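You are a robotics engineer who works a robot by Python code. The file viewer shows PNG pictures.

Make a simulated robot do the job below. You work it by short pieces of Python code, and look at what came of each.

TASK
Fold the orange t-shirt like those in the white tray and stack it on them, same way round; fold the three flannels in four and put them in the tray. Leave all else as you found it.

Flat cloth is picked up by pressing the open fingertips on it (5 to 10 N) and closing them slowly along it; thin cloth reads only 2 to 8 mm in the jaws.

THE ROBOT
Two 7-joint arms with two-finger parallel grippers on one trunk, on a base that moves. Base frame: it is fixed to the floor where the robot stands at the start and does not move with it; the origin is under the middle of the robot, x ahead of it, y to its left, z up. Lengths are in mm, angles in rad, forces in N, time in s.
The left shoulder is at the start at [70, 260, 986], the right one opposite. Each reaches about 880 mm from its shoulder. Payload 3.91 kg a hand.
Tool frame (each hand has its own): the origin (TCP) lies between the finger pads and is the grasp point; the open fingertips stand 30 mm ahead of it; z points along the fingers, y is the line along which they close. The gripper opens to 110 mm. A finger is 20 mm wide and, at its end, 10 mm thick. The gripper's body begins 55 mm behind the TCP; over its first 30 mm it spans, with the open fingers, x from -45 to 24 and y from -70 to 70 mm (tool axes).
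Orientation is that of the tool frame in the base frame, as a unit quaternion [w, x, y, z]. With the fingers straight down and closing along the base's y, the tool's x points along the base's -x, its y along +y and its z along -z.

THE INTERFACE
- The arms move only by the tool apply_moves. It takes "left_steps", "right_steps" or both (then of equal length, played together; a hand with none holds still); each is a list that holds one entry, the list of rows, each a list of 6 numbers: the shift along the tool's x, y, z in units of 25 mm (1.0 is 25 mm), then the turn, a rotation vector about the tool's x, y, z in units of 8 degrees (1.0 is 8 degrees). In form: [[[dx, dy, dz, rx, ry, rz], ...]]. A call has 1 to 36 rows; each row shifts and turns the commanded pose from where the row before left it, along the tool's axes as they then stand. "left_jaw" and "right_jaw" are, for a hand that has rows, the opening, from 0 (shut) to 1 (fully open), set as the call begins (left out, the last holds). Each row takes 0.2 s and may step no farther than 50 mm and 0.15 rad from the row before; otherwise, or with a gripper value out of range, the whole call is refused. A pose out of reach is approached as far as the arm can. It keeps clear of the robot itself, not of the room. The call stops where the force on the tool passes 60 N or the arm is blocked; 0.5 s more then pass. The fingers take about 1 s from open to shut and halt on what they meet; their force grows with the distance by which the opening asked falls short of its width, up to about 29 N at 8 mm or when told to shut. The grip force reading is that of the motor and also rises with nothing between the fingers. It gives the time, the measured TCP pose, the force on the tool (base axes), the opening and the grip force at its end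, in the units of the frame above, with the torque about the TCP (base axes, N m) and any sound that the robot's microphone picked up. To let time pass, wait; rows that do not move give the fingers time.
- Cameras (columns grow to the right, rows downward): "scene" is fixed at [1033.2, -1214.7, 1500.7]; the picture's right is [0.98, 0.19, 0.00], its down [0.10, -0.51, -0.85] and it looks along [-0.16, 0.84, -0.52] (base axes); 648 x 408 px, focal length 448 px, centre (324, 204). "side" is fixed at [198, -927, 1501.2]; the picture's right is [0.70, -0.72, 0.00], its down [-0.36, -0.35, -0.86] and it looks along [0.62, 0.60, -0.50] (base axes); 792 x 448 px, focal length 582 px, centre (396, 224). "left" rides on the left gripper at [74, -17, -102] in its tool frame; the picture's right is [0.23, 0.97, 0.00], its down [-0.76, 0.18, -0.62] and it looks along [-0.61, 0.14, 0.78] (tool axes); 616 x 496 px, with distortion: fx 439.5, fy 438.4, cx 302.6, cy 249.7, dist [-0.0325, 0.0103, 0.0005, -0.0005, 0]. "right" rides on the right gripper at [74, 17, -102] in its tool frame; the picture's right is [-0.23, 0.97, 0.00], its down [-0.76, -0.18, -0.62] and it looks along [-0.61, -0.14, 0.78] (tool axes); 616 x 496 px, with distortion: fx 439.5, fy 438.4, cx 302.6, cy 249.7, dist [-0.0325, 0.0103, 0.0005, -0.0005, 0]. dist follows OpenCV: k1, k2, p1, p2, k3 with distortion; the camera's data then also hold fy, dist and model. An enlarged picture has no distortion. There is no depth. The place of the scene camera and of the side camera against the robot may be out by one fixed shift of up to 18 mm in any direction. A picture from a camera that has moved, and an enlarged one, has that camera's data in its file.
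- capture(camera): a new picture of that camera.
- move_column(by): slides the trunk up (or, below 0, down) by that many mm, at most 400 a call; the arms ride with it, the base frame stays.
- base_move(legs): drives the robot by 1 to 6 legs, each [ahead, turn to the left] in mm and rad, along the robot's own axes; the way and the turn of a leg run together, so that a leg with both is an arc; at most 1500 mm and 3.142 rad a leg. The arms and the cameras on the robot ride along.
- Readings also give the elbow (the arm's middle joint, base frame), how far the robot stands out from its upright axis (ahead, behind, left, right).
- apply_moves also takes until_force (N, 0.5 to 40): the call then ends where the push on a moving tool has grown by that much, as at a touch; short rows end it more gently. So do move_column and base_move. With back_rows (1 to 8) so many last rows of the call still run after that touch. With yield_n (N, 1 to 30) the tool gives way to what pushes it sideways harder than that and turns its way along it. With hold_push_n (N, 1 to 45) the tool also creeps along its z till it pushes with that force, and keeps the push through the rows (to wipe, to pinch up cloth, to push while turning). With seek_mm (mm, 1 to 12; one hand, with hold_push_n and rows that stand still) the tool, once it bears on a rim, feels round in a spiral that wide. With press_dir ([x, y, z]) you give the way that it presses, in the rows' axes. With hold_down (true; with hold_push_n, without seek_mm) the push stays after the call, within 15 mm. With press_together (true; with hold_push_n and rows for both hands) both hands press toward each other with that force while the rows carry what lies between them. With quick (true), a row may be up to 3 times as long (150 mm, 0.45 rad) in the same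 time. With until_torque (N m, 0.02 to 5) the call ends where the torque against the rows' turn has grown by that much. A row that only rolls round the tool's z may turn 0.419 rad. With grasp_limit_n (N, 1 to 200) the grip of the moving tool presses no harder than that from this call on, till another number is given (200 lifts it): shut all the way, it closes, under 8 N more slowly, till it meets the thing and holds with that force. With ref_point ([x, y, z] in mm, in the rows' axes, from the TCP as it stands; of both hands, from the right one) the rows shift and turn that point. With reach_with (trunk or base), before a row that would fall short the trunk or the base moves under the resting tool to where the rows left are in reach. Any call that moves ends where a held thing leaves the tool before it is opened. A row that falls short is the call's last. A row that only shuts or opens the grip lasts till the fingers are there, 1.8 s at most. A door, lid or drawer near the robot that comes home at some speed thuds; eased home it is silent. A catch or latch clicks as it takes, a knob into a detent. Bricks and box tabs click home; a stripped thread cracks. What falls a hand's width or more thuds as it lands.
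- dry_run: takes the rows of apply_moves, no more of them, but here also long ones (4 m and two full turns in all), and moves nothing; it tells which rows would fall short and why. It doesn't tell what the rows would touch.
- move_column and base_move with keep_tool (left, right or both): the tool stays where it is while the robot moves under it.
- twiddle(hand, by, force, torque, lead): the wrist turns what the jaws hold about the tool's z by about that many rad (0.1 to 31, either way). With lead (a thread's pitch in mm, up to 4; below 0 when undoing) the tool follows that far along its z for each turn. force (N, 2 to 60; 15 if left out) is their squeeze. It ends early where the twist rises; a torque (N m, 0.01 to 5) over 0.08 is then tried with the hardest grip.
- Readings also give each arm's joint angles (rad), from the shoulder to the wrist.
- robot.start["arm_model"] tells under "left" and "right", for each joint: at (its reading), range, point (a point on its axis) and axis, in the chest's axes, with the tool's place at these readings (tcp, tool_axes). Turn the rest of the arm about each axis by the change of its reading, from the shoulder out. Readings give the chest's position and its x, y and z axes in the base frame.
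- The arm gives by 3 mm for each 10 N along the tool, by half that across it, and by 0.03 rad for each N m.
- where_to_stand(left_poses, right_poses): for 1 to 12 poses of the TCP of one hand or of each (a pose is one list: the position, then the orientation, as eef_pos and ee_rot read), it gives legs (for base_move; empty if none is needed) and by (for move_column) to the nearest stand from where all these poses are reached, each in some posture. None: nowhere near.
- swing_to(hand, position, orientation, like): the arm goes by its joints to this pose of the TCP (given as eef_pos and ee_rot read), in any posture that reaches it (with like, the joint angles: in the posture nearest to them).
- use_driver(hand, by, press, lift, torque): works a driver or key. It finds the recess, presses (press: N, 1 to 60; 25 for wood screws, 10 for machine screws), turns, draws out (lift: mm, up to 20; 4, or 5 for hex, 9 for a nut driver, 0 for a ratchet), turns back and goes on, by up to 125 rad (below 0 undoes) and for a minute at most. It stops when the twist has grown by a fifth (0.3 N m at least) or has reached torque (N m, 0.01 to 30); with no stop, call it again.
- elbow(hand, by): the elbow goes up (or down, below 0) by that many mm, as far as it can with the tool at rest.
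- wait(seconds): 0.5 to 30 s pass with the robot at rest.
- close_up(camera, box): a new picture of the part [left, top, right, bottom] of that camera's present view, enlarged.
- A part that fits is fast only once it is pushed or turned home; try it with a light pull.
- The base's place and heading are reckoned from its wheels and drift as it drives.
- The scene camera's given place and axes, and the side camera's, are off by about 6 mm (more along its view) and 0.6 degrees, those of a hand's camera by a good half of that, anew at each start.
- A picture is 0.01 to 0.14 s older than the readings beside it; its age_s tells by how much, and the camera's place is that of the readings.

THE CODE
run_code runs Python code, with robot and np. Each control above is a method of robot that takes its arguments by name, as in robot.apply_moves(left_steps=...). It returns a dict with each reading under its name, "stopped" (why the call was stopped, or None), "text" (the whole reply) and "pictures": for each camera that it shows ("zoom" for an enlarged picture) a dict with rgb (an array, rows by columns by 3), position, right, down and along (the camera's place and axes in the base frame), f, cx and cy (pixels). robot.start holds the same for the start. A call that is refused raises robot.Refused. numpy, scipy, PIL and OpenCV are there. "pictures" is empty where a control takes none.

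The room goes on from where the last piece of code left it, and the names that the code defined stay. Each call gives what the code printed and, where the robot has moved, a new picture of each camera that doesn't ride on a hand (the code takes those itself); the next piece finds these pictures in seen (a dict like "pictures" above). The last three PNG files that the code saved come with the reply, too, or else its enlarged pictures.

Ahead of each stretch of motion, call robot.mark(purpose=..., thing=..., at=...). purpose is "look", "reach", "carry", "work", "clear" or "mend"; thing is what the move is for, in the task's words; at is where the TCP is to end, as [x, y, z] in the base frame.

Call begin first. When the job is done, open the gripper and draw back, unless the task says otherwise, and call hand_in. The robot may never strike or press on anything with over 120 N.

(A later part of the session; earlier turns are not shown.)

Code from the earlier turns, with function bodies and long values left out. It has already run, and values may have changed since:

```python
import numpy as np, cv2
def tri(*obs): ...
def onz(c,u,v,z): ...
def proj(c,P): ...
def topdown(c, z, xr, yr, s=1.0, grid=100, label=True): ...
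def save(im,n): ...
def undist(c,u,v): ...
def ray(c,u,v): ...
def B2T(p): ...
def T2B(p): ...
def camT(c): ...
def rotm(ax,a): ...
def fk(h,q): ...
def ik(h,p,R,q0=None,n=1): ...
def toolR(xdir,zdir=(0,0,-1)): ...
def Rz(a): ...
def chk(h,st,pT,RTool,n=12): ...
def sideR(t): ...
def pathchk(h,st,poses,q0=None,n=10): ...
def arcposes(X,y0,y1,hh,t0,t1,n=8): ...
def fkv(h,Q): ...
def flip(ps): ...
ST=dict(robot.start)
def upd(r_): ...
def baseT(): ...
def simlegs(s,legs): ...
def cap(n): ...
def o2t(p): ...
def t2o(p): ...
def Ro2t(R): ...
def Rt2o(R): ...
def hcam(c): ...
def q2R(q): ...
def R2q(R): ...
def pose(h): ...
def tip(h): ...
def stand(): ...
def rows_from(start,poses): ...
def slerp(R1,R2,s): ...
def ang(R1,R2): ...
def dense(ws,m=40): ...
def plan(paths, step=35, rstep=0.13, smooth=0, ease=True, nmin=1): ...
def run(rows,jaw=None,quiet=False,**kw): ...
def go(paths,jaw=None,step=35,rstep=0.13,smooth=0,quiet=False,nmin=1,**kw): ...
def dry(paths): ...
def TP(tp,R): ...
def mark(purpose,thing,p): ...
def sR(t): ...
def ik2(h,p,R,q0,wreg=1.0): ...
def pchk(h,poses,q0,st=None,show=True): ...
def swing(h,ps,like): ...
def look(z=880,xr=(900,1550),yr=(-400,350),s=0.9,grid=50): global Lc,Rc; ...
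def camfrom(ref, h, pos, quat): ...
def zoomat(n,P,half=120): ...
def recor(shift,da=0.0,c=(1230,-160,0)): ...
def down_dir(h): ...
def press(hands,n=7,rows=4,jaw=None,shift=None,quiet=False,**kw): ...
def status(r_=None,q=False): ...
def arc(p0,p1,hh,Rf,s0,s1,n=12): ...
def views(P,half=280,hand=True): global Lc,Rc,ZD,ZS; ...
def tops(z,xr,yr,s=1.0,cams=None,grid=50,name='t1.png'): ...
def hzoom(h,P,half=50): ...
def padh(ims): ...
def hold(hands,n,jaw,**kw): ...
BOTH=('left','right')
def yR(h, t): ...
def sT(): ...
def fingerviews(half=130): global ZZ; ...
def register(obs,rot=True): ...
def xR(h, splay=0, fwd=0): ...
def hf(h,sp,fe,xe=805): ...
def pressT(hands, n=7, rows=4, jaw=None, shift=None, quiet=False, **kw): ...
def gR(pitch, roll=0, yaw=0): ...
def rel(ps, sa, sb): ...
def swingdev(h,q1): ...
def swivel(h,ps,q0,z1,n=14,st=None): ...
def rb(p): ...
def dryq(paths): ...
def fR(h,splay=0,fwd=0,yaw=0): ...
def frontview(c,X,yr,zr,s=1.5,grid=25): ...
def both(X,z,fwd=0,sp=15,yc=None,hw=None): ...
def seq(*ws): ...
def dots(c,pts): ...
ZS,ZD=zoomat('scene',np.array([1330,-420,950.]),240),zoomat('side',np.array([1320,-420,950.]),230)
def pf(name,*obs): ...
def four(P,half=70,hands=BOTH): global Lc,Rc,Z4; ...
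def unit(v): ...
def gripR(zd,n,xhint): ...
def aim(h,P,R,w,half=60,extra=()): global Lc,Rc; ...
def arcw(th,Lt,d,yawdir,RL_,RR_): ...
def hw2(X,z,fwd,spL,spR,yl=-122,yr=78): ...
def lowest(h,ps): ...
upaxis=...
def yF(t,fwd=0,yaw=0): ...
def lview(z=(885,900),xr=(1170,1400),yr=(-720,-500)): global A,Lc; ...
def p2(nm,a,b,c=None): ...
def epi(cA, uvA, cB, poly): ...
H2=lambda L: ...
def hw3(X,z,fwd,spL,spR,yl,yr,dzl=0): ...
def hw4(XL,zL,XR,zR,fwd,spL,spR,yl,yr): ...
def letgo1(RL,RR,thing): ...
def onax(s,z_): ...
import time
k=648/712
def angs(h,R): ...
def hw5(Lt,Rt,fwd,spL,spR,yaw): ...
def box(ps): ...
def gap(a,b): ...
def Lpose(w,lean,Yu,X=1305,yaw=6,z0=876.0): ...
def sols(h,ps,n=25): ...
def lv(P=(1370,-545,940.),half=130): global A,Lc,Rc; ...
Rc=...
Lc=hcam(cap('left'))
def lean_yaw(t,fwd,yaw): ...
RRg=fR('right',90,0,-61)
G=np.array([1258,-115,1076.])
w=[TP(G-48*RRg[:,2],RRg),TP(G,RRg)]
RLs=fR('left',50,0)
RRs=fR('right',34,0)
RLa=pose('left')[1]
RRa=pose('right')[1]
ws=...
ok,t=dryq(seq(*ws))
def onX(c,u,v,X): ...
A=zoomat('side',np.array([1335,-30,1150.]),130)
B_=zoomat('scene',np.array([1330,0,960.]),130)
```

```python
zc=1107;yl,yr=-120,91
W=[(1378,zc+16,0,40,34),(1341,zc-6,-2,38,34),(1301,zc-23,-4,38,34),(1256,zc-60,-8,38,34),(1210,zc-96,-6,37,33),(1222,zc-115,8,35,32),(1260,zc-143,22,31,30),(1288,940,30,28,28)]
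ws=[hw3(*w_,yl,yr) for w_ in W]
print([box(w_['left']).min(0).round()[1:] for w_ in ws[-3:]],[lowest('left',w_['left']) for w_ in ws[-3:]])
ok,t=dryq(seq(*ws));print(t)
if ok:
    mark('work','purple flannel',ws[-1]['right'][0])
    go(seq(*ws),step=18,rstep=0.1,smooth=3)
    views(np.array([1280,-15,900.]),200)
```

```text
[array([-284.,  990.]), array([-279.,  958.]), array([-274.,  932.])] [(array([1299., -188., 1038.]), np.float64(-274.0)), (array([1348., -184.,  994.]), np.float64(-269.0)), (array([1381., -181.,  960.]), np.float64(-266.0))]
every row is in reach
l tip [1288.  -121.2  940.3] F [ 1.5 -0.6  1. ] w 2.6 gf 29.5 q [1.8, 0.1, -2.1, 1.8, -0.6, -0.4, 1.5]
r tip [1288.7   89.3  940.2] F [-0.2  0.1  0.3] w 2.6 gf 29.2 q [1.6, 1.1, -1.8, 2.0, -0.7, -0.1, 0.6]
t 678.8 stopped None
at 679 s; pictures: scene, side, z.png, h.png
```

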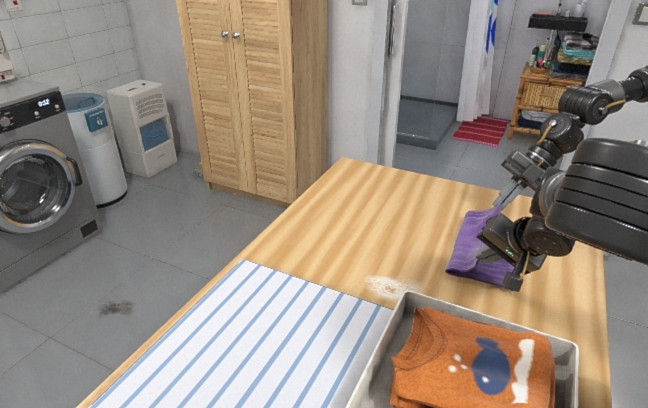

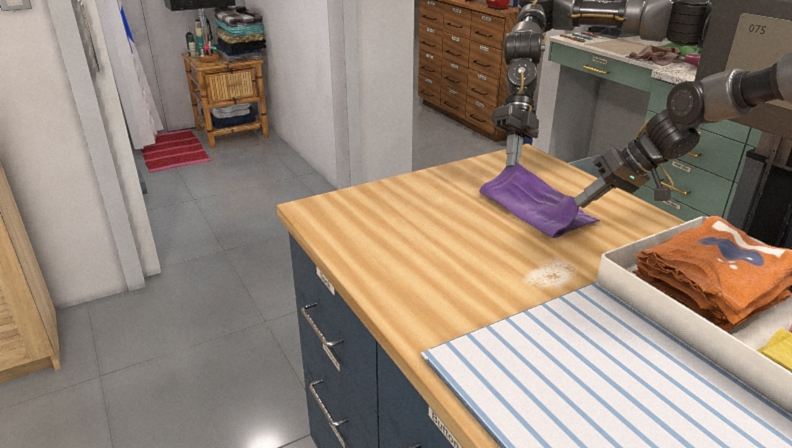

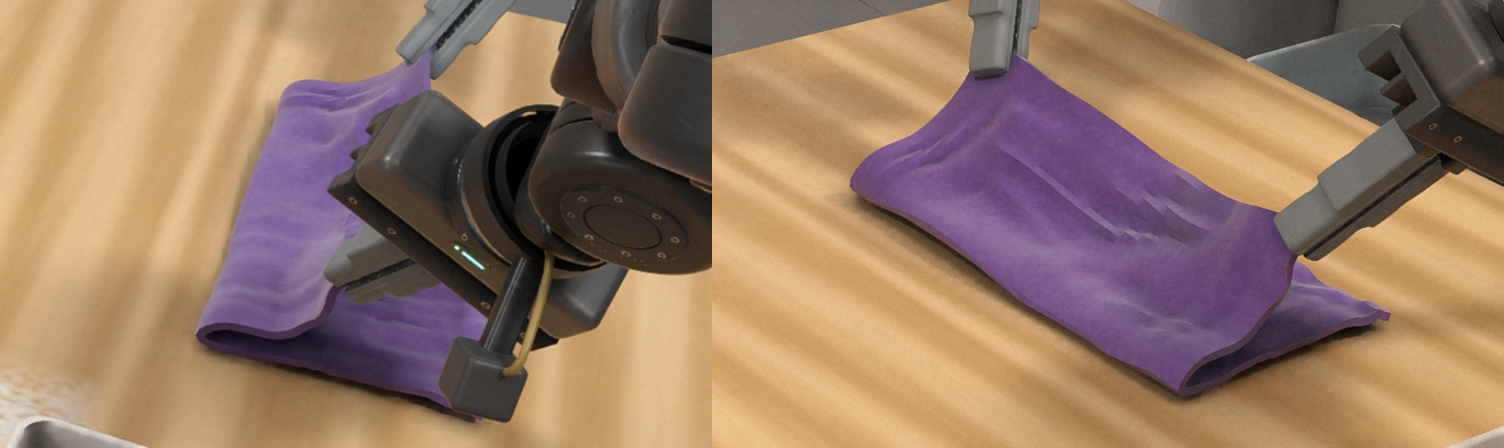

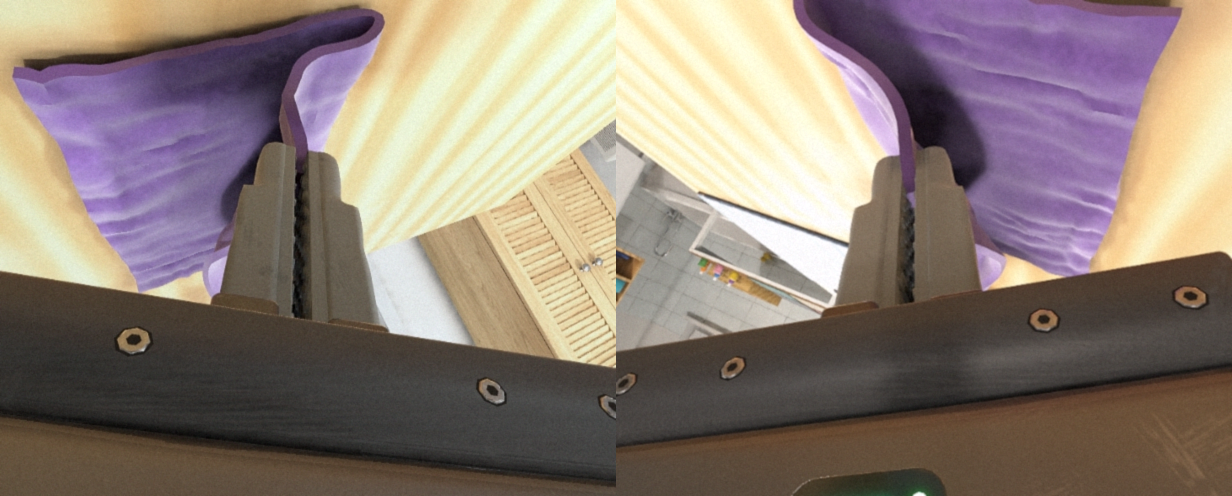

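```python
CL=pf('L corner',(Lc,15,74),(ZD,1390-712,316));print(onz(Lc,15,74,880).round(),onz(Lc,15,74,884).round())
CR=pf('R corner',(Rc,1181-616,12),(Lc,140,291));print(onz(Rc,1181-616,12,879).round())
pf('crease L',(ZS,196*k,336*k),(ZD,1181-712,388),(Lc,383,20))
pf('crease R',(ZS,281*k,95*k),(ZD,851-712,183))
print('R side',[onz(Rc,u-616,v,879).round() for u,v in ((1100,8),(1020,0))],'L side',[onz(Lc,u,v,879).round() for u,v in ((100,68),(200,45),(300,22))])
print('free edge',[onz(Lc,u,v,880).round() for u,v in ((40,115),(75,185),(115,255))])
pf('held L',(ZS,337*k,289*k),(ZD,1297-712,258))
```

```text
L corner [1364. -124.  876.] [0.8, 0.8]
[1364. -129.  880.] [1363. -133.  884.]
R corner [1354.  115.  877.] [1.8, 1.8]
[1352.  117.  879.]
crease L [1224. -127.  882.] [3.7, 1.3, 2.5]
crease R [1217.  109.  888.] [3.3, 3.3]
R side [array([1330.,  115.,  879.]), array([1305.,  114.,  879.])] L side [array([1339., -125.,  879.]), array([1304., -128.,  879.]), array([1264., -132.,  879.])]
free edge [array([1363., -109.,  880.]), array([1363.,  -61.,  880.]), array([1361.,   26.,  880.])]
held L [1283. -130.  937.] [2.4, 2.4]
at 679 s; pictures: none, as the robot has not moved
```

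```python
ws=[hw5([1328,-119,922],[1317,98,922],36,26,27,2),hw5([1357,-118,894],[1338,103,894],40,24,26,3)]
print([lowest(h,ws[-1][h]) for h in BOTH],box(ws[-1]['left']).min(0).round())
ok,t=dryq(seq(*ws));print(t)
if ok:
    mark('work','purple flannel',ws[-1]['right'][0])
    go(seq(*ws),step=14,rstep=0.1,smooth=3)
    views(np.array([1295,-10,890.]),190)
```

```text
[(array([1457., -169.,  901.]), np.float64(-257.0)), (array([1431.,  167.,  899.]), np.float64(100.0))] [1346. -264.  884.]
every row is in reach
l tip [1356.9 -118.3  893.8] F [ 1.  -0.6  0.3] w 2.6 gf 28.8 q [1.7, -0.1, -2.1, 2.0, -0.9, -0.9, 1.9]
r tip [1337.4  103.4  893. ] F [0.1 0.2 0.5] w 2.6 gf 28.4 q [1.3, 1.3, -1.8, 2.1, -0.3, -0.3, 0.3]
t 680.9 stopped None
at 681 s; pictures: scene, side, z.png, h.png
```

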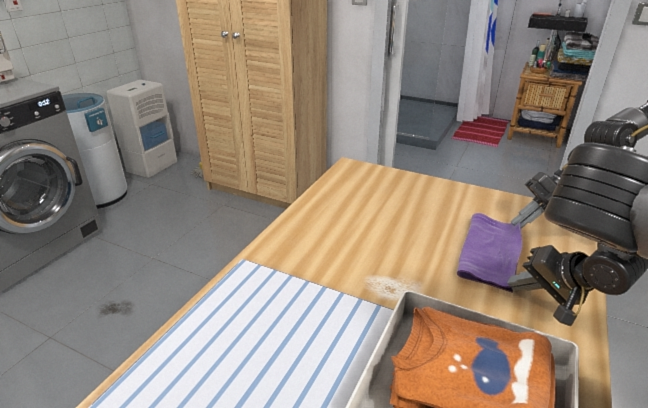

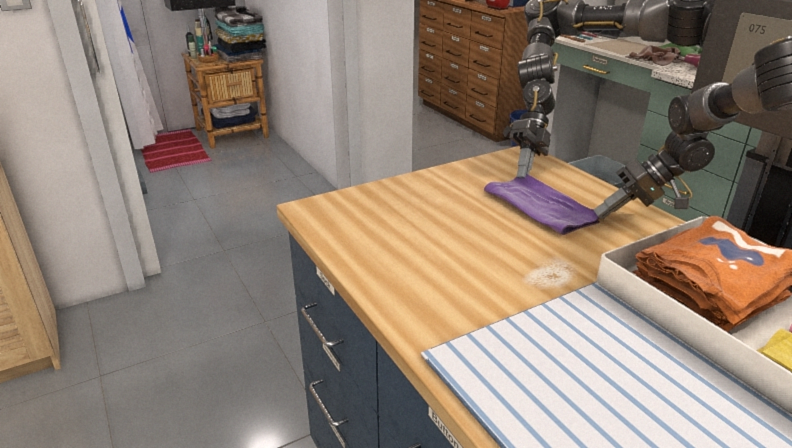

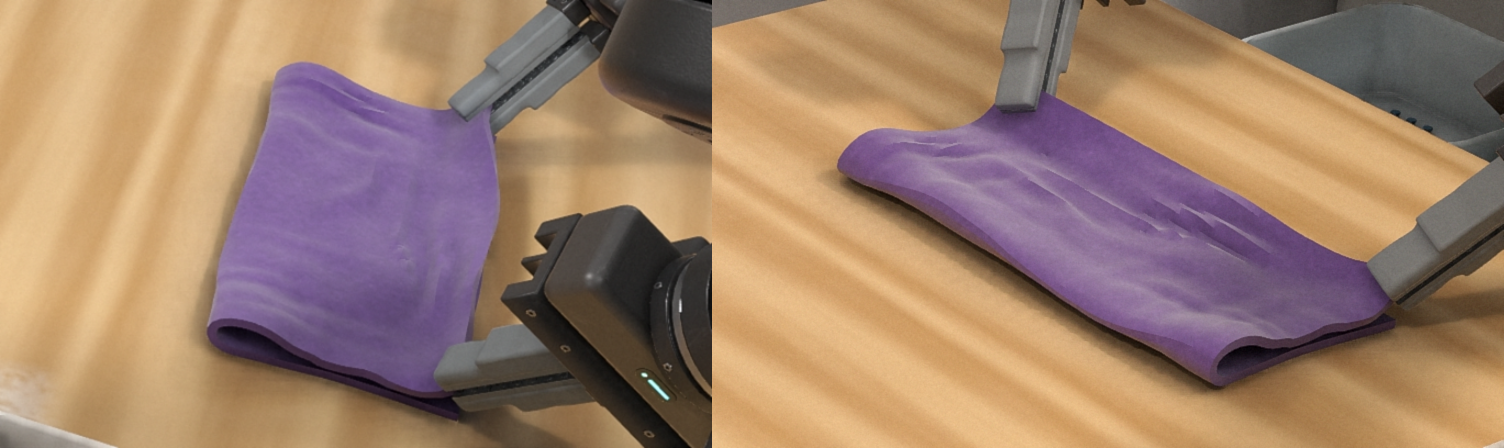

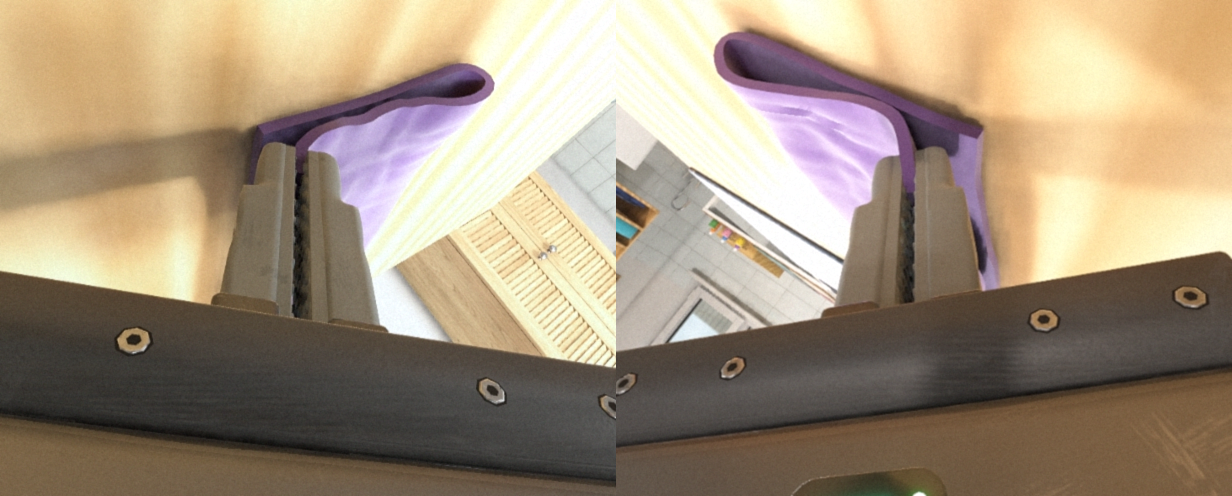

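```python
RL,RR=ws[-1]['left'][1],ws[-1]['right'][1]
w3={h:TP(tip(h)+7*upaxis(R_),R_) for h,R_ in(('left',RL),('right',RR))}
mark('clear','purple flannel',TP([1350,60,975],RR)[0])
go(seq(w3),jaw=18,nmin=2,quiet=True)
RP=yF(2,0,2);RL1=yF(34)
w4={'left':TP(tip('left')+[24,-4,10],RL),'right':TP(tip('right')+[36,6,8],RR)}
w5={'left':TP([1385,-150,985],slerp(RL,RL1,0.2)),'right':TP([1355,70,965],slerp(RR,RP,0.3))}
w6={'left':TP([1395,-225,1025],slerp(RL,RL1,0.6)),'right':TP([1330,-20,965],slerp(RR,RP,0.7))}
w7={'left':TP([1400,-275,1035],RL1),'right':TP([1308,-104,925],RP)}
W_=[w4,w5,w6,w7]
print([gap(w_['left'],w_['right']) for w_ in W_],[box(w_['left']).min(0).round()[1:] for w_ in W_])
ok,t=dryq(seq(*W_));print(t)
if ok:
    go(seq(w4),step=22,quiet=True)
    mark('reach','purple flannel',TP([1308,-108,884],RP)[0])
    go(seq(w5,w6,w7),jaw=28,step=26,smooth=3)
    four(np.array([1305,-115,884.]),75,hands=['right'])
```

```text
[np.float64(223.0), np.float64(182.0), np.float64(141.0), np.float64(97.0)] [array([-268.,  899.]), array([-310.,  975.]), array([-384., 1015.]), array([-417., 1027.])]
every row is in reach
l tip [1399.5 -275.5 1035.4] F [ 1.  -0.6  0.3] w 28.4 gf 0.1 q [2.0, 0.6, -1.9, 2.2, -0.7, 0.2, 0.0]
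r tip [1307.3 -103.9  924.6] F [0.3 0.2 0.1] w 27.7 gf 0.0 q [1.8, 0.2, -2.0, 1.6, -1.3, 0.2, -0.2]
t 687.2 stopped None
{'scene': (408, 648), 'side': (448, 792), 'right': (500, 616)}
at 687 s; pictures: scene, side, z.png, h.png
```

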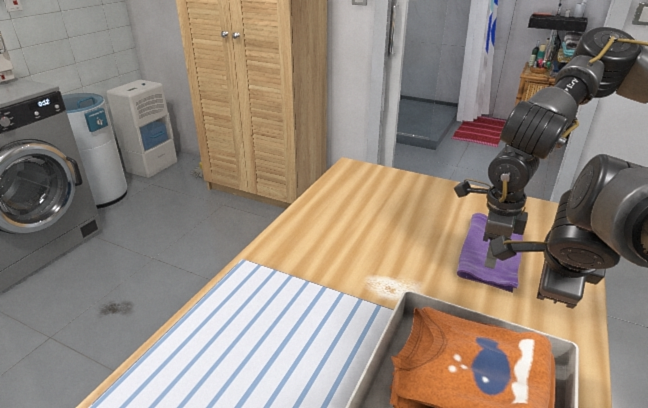

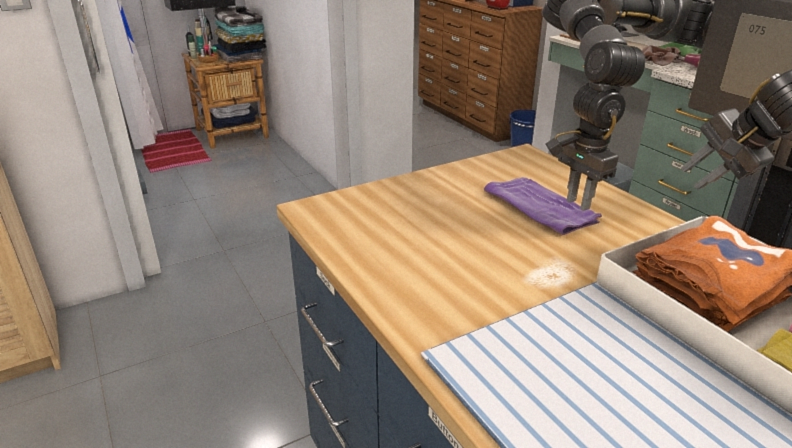

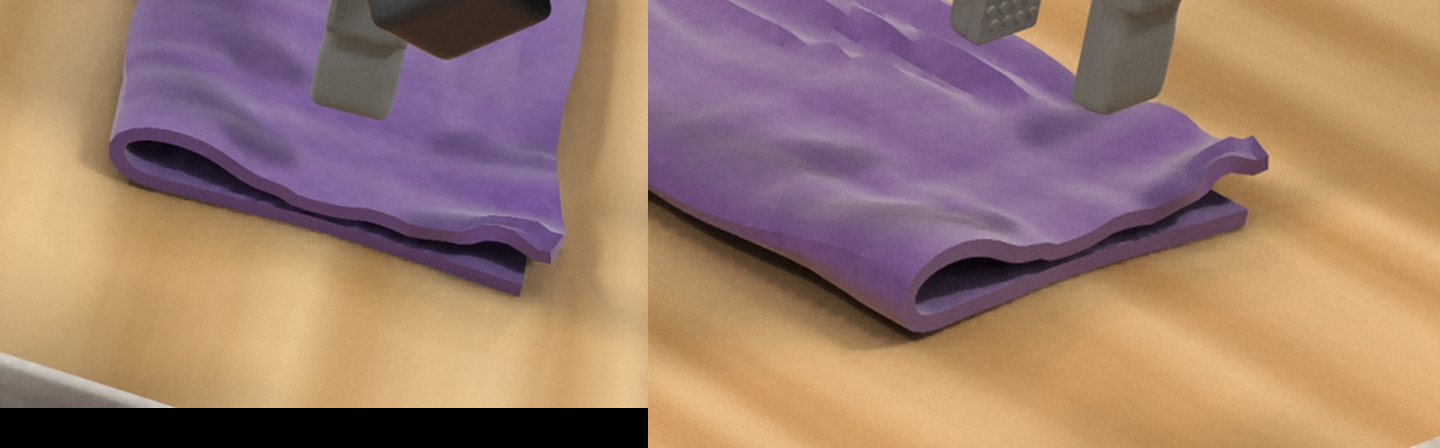

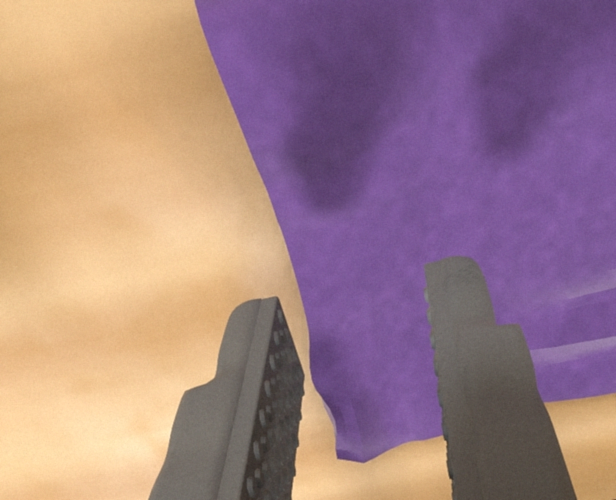

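```python
r_=Z4['right'];s_,d_=Z4['scene'],Z4['side']
E=[onz(r_,u,v,885) for u,v in ((205,30),(245,140),(280,225),(300,295),(312,380),(338,458))];print(np.round(E,1))
pf('low corner',(s_,520,290),(d_,1245-648,218));pf('top corner',(s_,551,256),(d_,1267-648,163))
Ye=np.interp(1312,[e[0] for e in E],[e[1] for e in E]);print(Ye)
RP=yF(1,0,0);Pg=np.array([1312,Ye+3.5+14,884.]);yh=unit(RP[:,1]*[1,1,0])
go({'right':[TP(Pg+[0,0,14],RP)]},step=14,quiet=True)
go({'right':[TP(Pg+[0,0,-8],RP)]},step=4,until_force=4)
mark('work','purple flannel',TP(Pg+12*yh,RP)[0])
press(['right'],6,rows=2,quiet=True)
press(['right'],6,rows=2,jaw=20,shift={'right':4*yh},quiet=True)
press(['right'],6,rows=2,jaw=12,shift={'right':4*yh},quiet=True)
press(['right'],6,rows=5,jaw=0,shift={'right':3*yh})
four(tip('right')+[0,-5,3],60,hands=['right'])
```

```text
[[1256.2 -123.9  885. ]
 [1278.1 -122.4  885. ]
 [1298.1 -120.   885. ]
 [1316.3 -120.   885. ]
 [1341.1 -123.1  885. ]
 [1368.7 -122.3  885. ]]
low corner [1358. -126.  879.] [3.1, 3.1]
top corner [1363. -125.  892.] [3.2, 3.2]
-120.00921921729116
l tip [1399.9 -275.7 1035.3] F [ 1.  -0.3  0.4] w 28.4 gf 0.0 q [2.0, 0.6, -1.9, 2.2, -0.7, 0.2, 0.0]
r tip [1312.1 -103.2  881.5] F [-0.7  0.5  2.9] w 27.7 gf 0.1 q [1.7, 0.2, -2.0, 1.6, -1.2, 0.1, -0.2]
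t 690.0 stopped stopped in row 7 (right hand): the force on the tool changed by as much as was asked; the commanded pose now lies on the row's line, as far along as the tool got | stopped in row 7 (right hand): the force on the tool changed by as much as was asked; the commanded pose now lies on the row's line, as far along as the tool got
l tip [1400.1 -276.1 1035.5] F [ 1.2 -0.2  0.6] w 28.4 gf 0.1 q [2.0, 0.6, -1.9, 2.2, -0.7, 0.2, 0.0]
r tip [1312.2  -92.9  881. ] F [ 0.5 -1.8  5.4] w 3.6 gf 28.7 q [1.7, 0.2, -2.0, 1.6, -1.2, 0.1, -0.2]
t 694.2 stopped None
{'scene': (408, 648), 'side': (448, 792), 'right': (500, 616)}
at 694 s; pictures: scene, side, z.png, h.png
```

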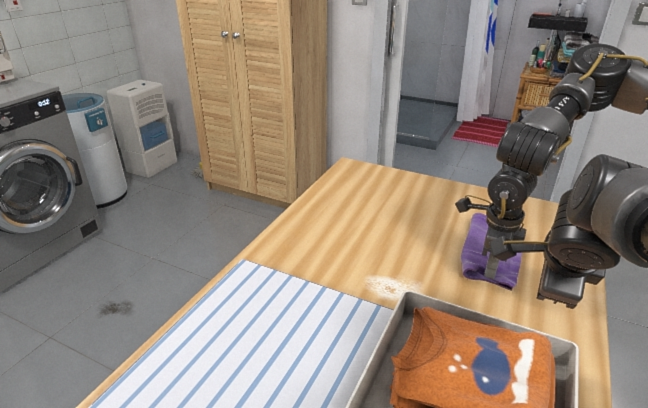

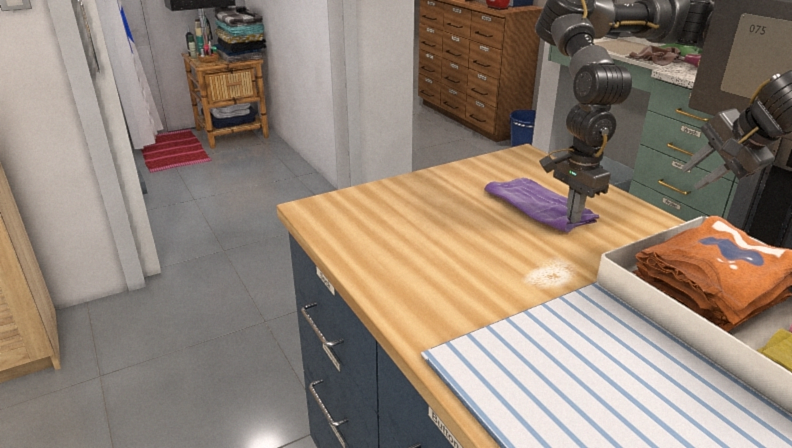

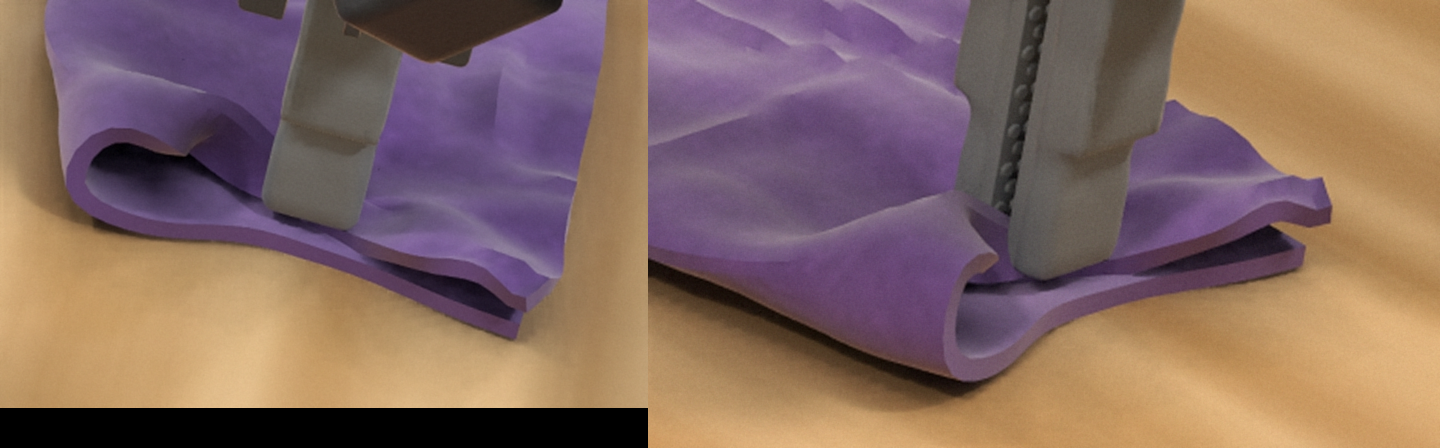

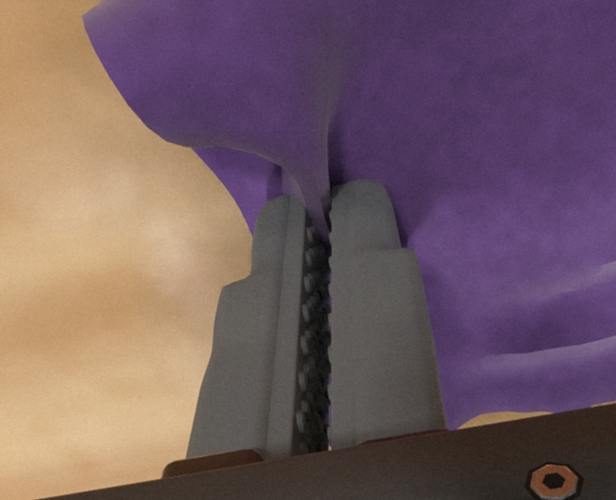

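```python
t_=tip('right');RLw=yF(16,15,-28)
ws=[{'left':TP([1398,-270,1033],yF(33)),'right':TP(t_+[0,4,18],yF(-2,0,0))},
    {'left':TP([1390,-240,1015],yF(30,3,-6)),'right':TP([1311,-72,928],yF(-14,0,1))},
    {'left':TP([1375,-195,985],yF(24,9,-16)),'right':TP([1310,-42,952],yF(-30,0,2))},
    {'left':TP([1360,-140,950],RLw),'right':TP([1309,-11,967],yF(-40,0,2))}]
print([gap(w_['left'],w_['right']) for w_ in ws],[box(w_['left']).min(0).round()[1:] for w_ in ws])
ok,t=dryq(seq(*ws));print(t)
if ok:
    mark('work','purple flannel',ws[-1]['right'][0])
    go(seq(*ws),step=18,rstep=0.1,smooth=3)
    four(np.array([1320,-80,910.]),90)
```

```text
[np.float64(112.0), np.float64(114.0), np.float64(113.0), np.float64(101.0)] [array([-410., 1025.]), array([-380., 1008.]), array([-332.,  979.]), array([-272.,  946.])]
every row is in reach
l tip [1359.9 -139.9  949.6] F [ 0.8 -0.4  0. ] w 28.4 gf 0.1 q [1.9, 0.1, -2.0, 1.8, -0.7, 0.0, -0.3]
r tip [1309.2   -8.9  964.9] F [-0.  -0.3  0.2] w 3.0 gf 29.1 q [1.6, 0.8, -1.8, 1.7, -0.8, 0.5, -0.6]
t 697.0 stopped None
{'scene': (408, 648), 'side': (448, 792), 'left': (500, 616), 'right': (500, 616)}
at 697 s; pictures: scene, side, z.png, h.png
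```

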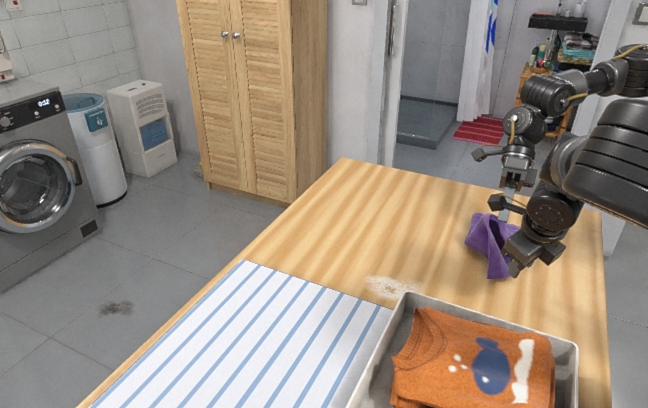

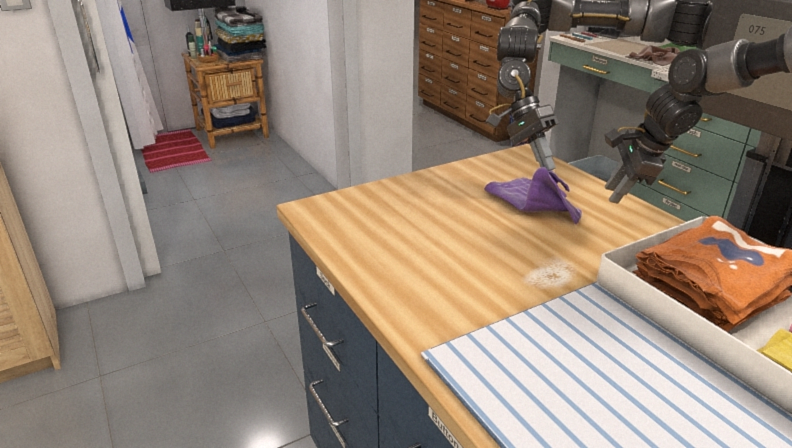

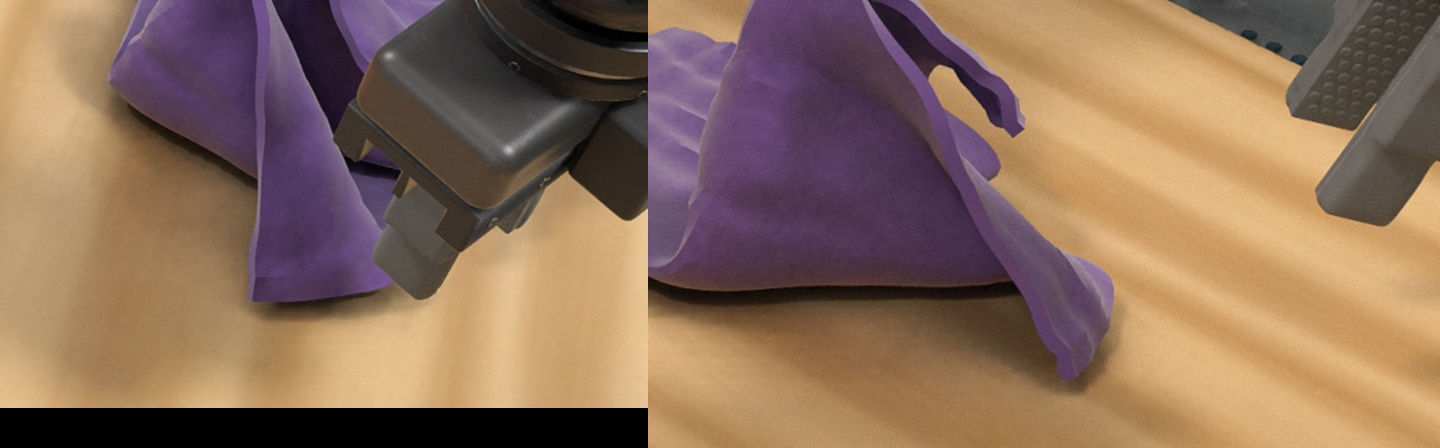

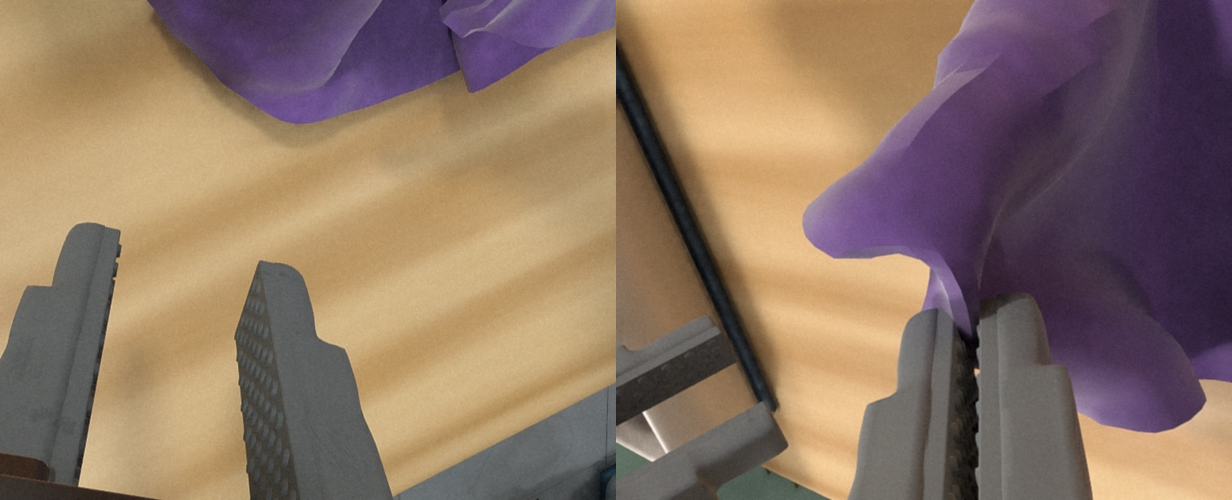

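```python
s_,d_,l_,r_=Z4['scene'],Z4['side'],Z4['left'],Z4['right']
Cc=pf('corner',(s_,251,299),(d_,1068-648,377))
eD=[(420,377),(412,350),(392,320),(372,280),(352,250),(317,185),(287,120),(242,45),(217,0)]
for uv in [(252,275),(254,245),(258,210),(259,170),(260,130),(263,80),(264,30)]: print('end edge',epi(s_,uv,d_,eD)[:2])
oD=[(420,377),(445,355),(462,325),(465,290),(455,268),(425,255)]
for uv in [(290,302),(330,298),(365,292),(392,285)]: print('open edge',epi(s_,uv,d_,oD)[:2])
print('open edge Lcam',[onz(l_,u,v,881).round() for u,v in ((150,0),(200,65),(250,103),(295,123),(350,112),(455,72))])
pf('top corner',(d_,1015-648,133),(l_,443,20))
status()
```

```text
corner [1306. -109.  882.] [2.9, 2.9]
end edge (array([1304., -102.,  890.]), 0.1)
end edge (array([1303.,  -95.,  897.]), 0.1)
end edge (array([1301.,  -87.,  906.]), 0.1)
end edge (array([1298.,  -79.,  916.]), 0.2)
end edge (array([1295.,  -71.,  926.]), 0.1)
end edge (array([1292.,  -61.,  940.]), 0.0)
end edge (array([1289.,  -50.,  953.]), 0.1)
open edge (array([1318., -110.,  890.]), 0.0)
open edge (array([1330., -101.,  889.]), 0.0)
open edge (array([1340.,  -92.,  889.]), 0.0)
open edge (array([1347.,  -82.,  887.]), 0.0)
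open edge Lcam [array([1304., -110.,  881.]), array([1324., -101.,  881.]), array([1339.,  -89.,  881.]), array([1350.,  -76.,  881.]), array([1353.,  -57.,  881.]), array([1355.,  -17.,  881.])]
top corner [1330.  -54.  926.] [1.3, 1.3]
l tip [1359.9 -139.9  949.6] F [ 0.8 -0.4  0. ] w 28.4 gf 0.1 q [1.9, 0.1, -2.0, 1.8, -0.7, 0.0, -0.3]
r tip [1309.2   -8.9  964.9] F [-0.  -0.3  0.2] w 3.0 gf 29.1 q [1.6, 0.8, -1.8, 1.7, -0.8, 0.5, -0.6]
at 697 s; pictures: none, as the robot has not moved
```

```python
RV=yF(5,13,-52);yh=unit(RV[:,1]*[1,1,0]);xh=unit(RV[:,0]*[1,1,0])
Pv=np.array([1302.5,-95,882.])+12*yh;print(Pv.round(1))
w=[TP(Pv+[8,-12,55],slerp(RLw,RV,0.85)),TP(Pv+[0,-1,30],RV)]
print([gap(w_,pose('right')) for w_ in w+[TP(Pv,RV)]])
pchk('left',w+[TP(Pv,RV)],ST['left_joint angles'])
ok,t=dryq({'left':w+[TP(Pv,RV)]});print(t)
if ok and min(gap(w_,pose('right')) for w_ in w)>22:
    mark('reach','purple flannel',TP(Pv,RV)[0])
    go({'left':w},jaw=32,step=16,smooth=3)
    four(Pv+[0,0,10],55,hands=[])
    c,im=aim('left',Pv,RV,32,50);save(im,'h.png')
```

```text
[1312.1  -87.8  882. ]
[np.float64(30.0), np.float64(24.0), np.float64(32.0)]
left [1322 -107  966] 0.0 [ 1.74 -0.11 -1.86  1.39 -1.03  0.16 -0.88] elbow [1411 -394 1278]
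left [1314  -96  941] 0.0 [ 1.68 -0.17 -1.88  1.28 -1.04  0.15 -0.99] elbow [1413 -372 1257]
left [1314  -95  911] 0.0 [ 1.61 -0.17 -1.87  1.24 -1.05  0.1  -1.04] elbow [1413 -370 1230]
every row is in reach
l tip [1311.7  -88.6  911.6] F [ 0.3 -0.3 -0.1] w 32.3 gf 0.0 q [1.8, -0.2, -2.1, 1.3, -0.8, 0.3, -0.8]
r tip [1309.1   -9.2  964.8] F [0.  0.2 0.1] w 3.3 gf 28.6 q [1.6, 0.8, -1.8, 1.7, -0.8, 0.5, -0.6]
t 699.2 stopped None
{'scene': (408, 648), 'side': (448, 792)}
at 699 s; pictures: scene, side, z.png, h.png
```

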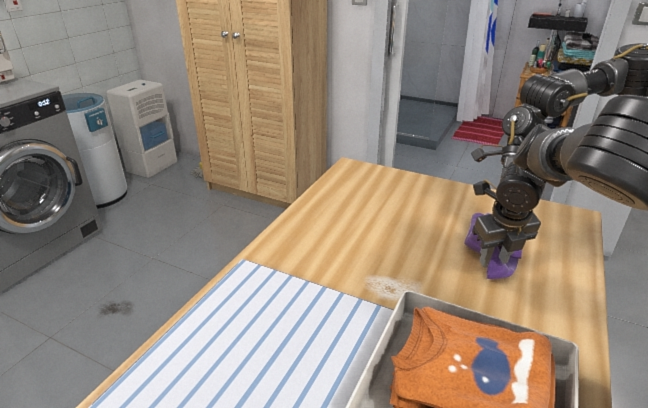

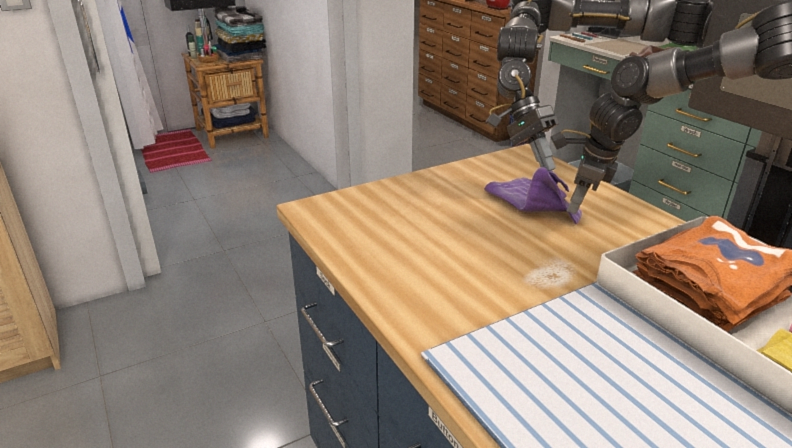

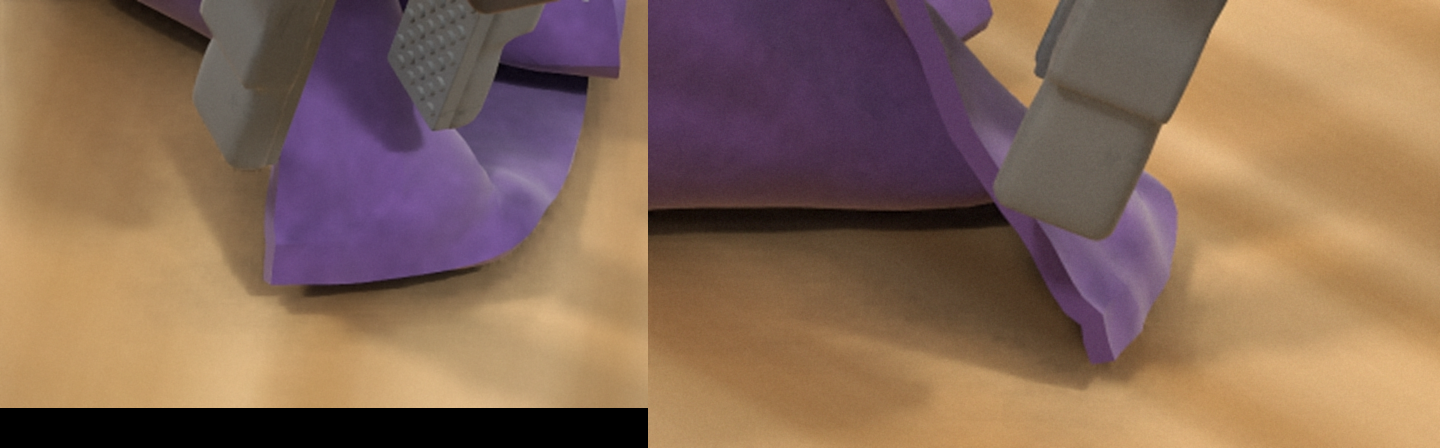

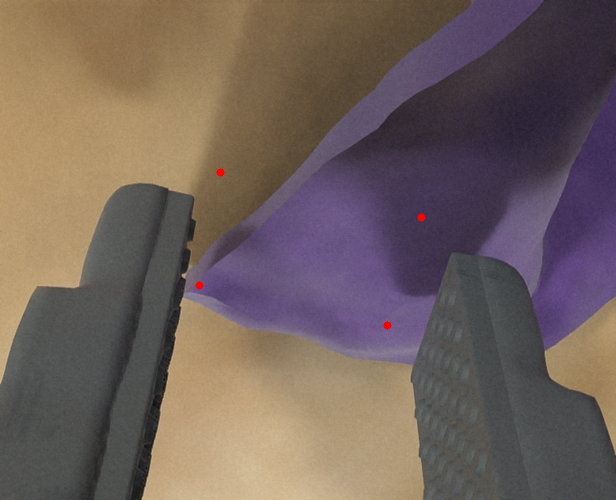

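```python
P1=Pv-3*yh+4*xh
go({'left':[TP(P1+[0,0,12],RV)]},step=10,quiet=True)
go({'left':[TP(P1+[0,0,-8],RV)]},step=4,until_force=3)
mark('work','purple flannel',pose('left')[0]+12*yh)
press(['left'],5,rows=2,quiet=True)
press(['left'],5,rows=2,jaw=23,shift={'left':4.5*yh},quiet=True)
press(['left'],5,rows=2,jaw=14,shift={'left':4.5*yh})
four(tip('left')+[0,0,10],50,hands=['left'])
```

```text
l tip [1306.8  -86.3  878.4] F [0.4 0.1 1.4] w 32.3 gf 0.2 q [1.7, -0.2, -2.1, 1.3, -0.8, 0.3, -0.9]
r tip [1309.2   -9.2  964.7] F [ 0.1 -0.2  0.2] w 3.0 gf 28.7 q [1.6, 0.8, -1.8, 1.7, -0.8, 0.5, -0.6]
t 702.0 stopped stopped in row 7 (left hand): the force on the tool changed by as much as was asked; the commanded pose now lies on the row's line, as far along as the tool got | stopped in row 7 (left hand): the force on the tool changed by as much as was asked; the commanded pose now lies on the row's line, as far along as the tool got
l tip [1314.   -81.7  877.9] F [ 0.6 -0.6  4.9] w 13.9 gf 0.2 q [1.7, -0.2, -2.1, 1.3, -0.8, 0.2, -0.9]
r tip [1309.2   -9.4  964.8] F [ 0.  -0.1  0.1] w 3.0 gf 28.8 q [1.6, 0.8, -1.8, 1.7, -0.8, 0.5, -0.6]
t 704.8 stopped None
{'scene': (408, 648), 'side': (448, 792), 'left': (500, 616)}
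at 705 s; pictures: scene, side, z.png, h.png
```

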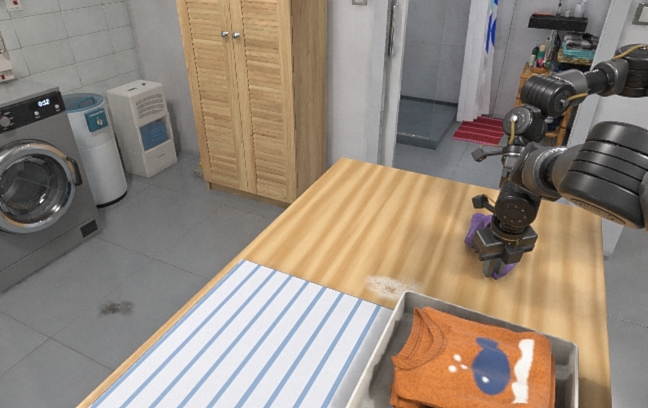

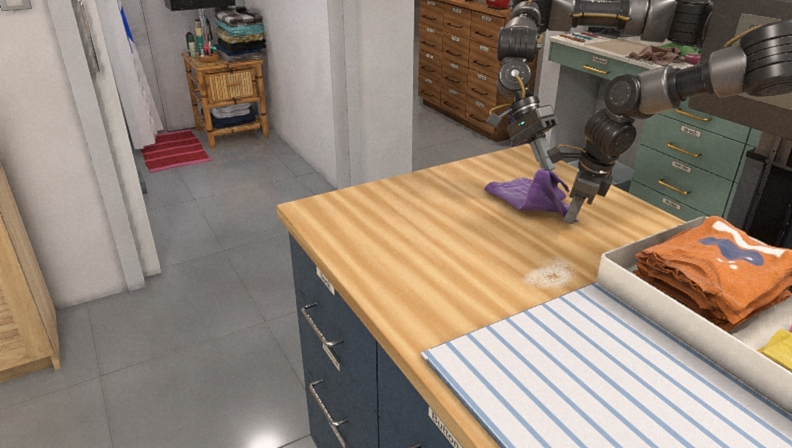

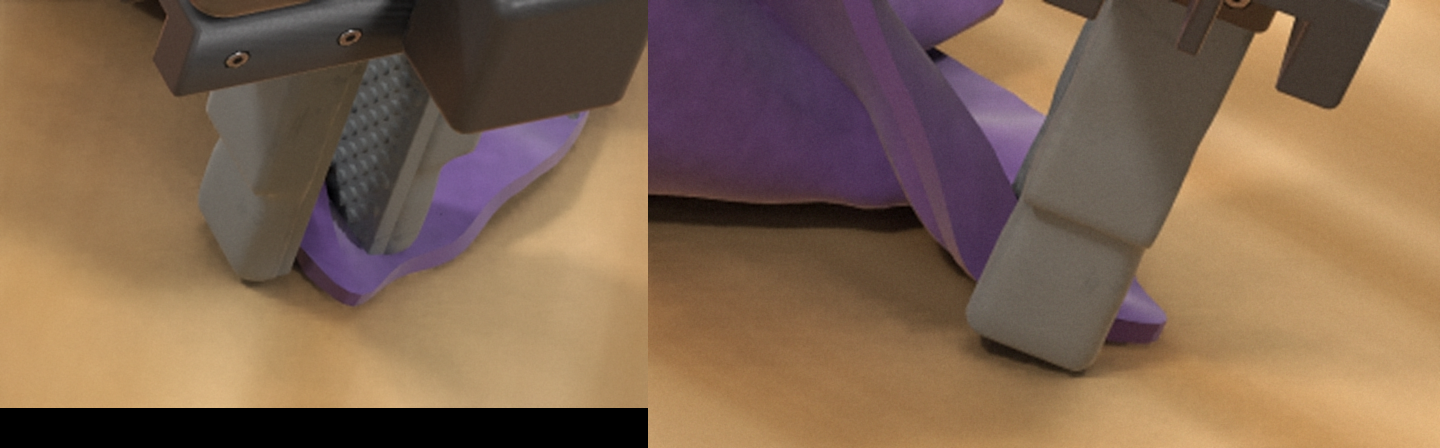

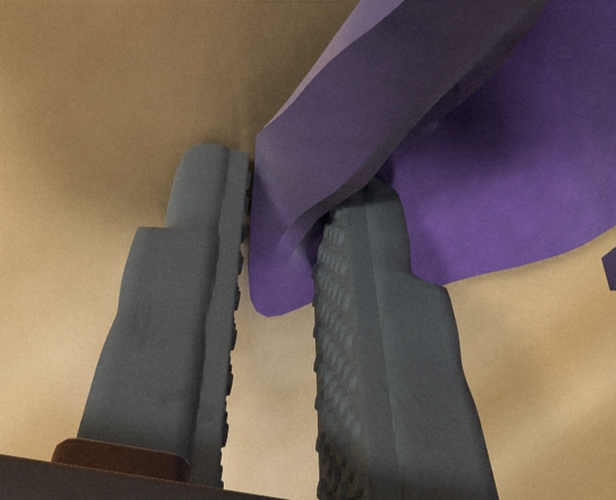

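```python
press(['left'],5,rows=5,jaw=0,shift={'left':3*yh})
t_=tip('left')
ws=[{'left':TP(t_+[4,3,18],yF(8,12,-46)),'right':TP([1309,-4,964],yF(-40,0,2))},{'left':TP([1332,-66,935],yF(18,8,-26)),'right':TP([1308,15,960],yF(-41,0,2))}]
print([gap(w_['left'],w_['right']) for w_ in ws])
ok,t=dryq(seq(*ws));print(t)
if ok and ST['left_gripper_width']>2:
    go(seq(*ws),step=14,rstep=0.1,smooth=2)
    four(np.array([1315,-20,925.]),90)
```

```text
l tip [1316.   -80.4  878.8] F [-0.4 -0.9  3.6] w 4.0 gf 29.0 q [1.7, -0.2, -2.1, 1.3, -0.8, 0.2, -0.9]
r tip [1309.3   -9.4  964.8] F [ 0.  -0.1  0.1] w 3.0 gf 28.9 q [1.6, 0.8, -1.8, 1.7, -0.8, 0.5, -0.6]
t 706.6 stopped None
[np.float64(22.0), np.float64(56.0)]
every row is in reach
l tip [1332.   -64.8  933.1] F [ 0.7 -0.  -0.4] w 4.0 gf 29.4 q [1.7, -0.2, -1.9, 1.3, -0.9, 0.3, -0.5]
r tip [1307.6   15.   959.7] F [-0.1 -0.   0.2] w 3.3 gf 28.9 q [1.6, 0.9, -1.8, 1.7, -0.9, 0.5, -0.7]
t 708.4 stopped None
{'scene': (408, 648), 'side': (448, 792), 'left': (500, 616), 'right': (500, 616)}
at 708 s; pictures: scene, side, z.png, h.png
```

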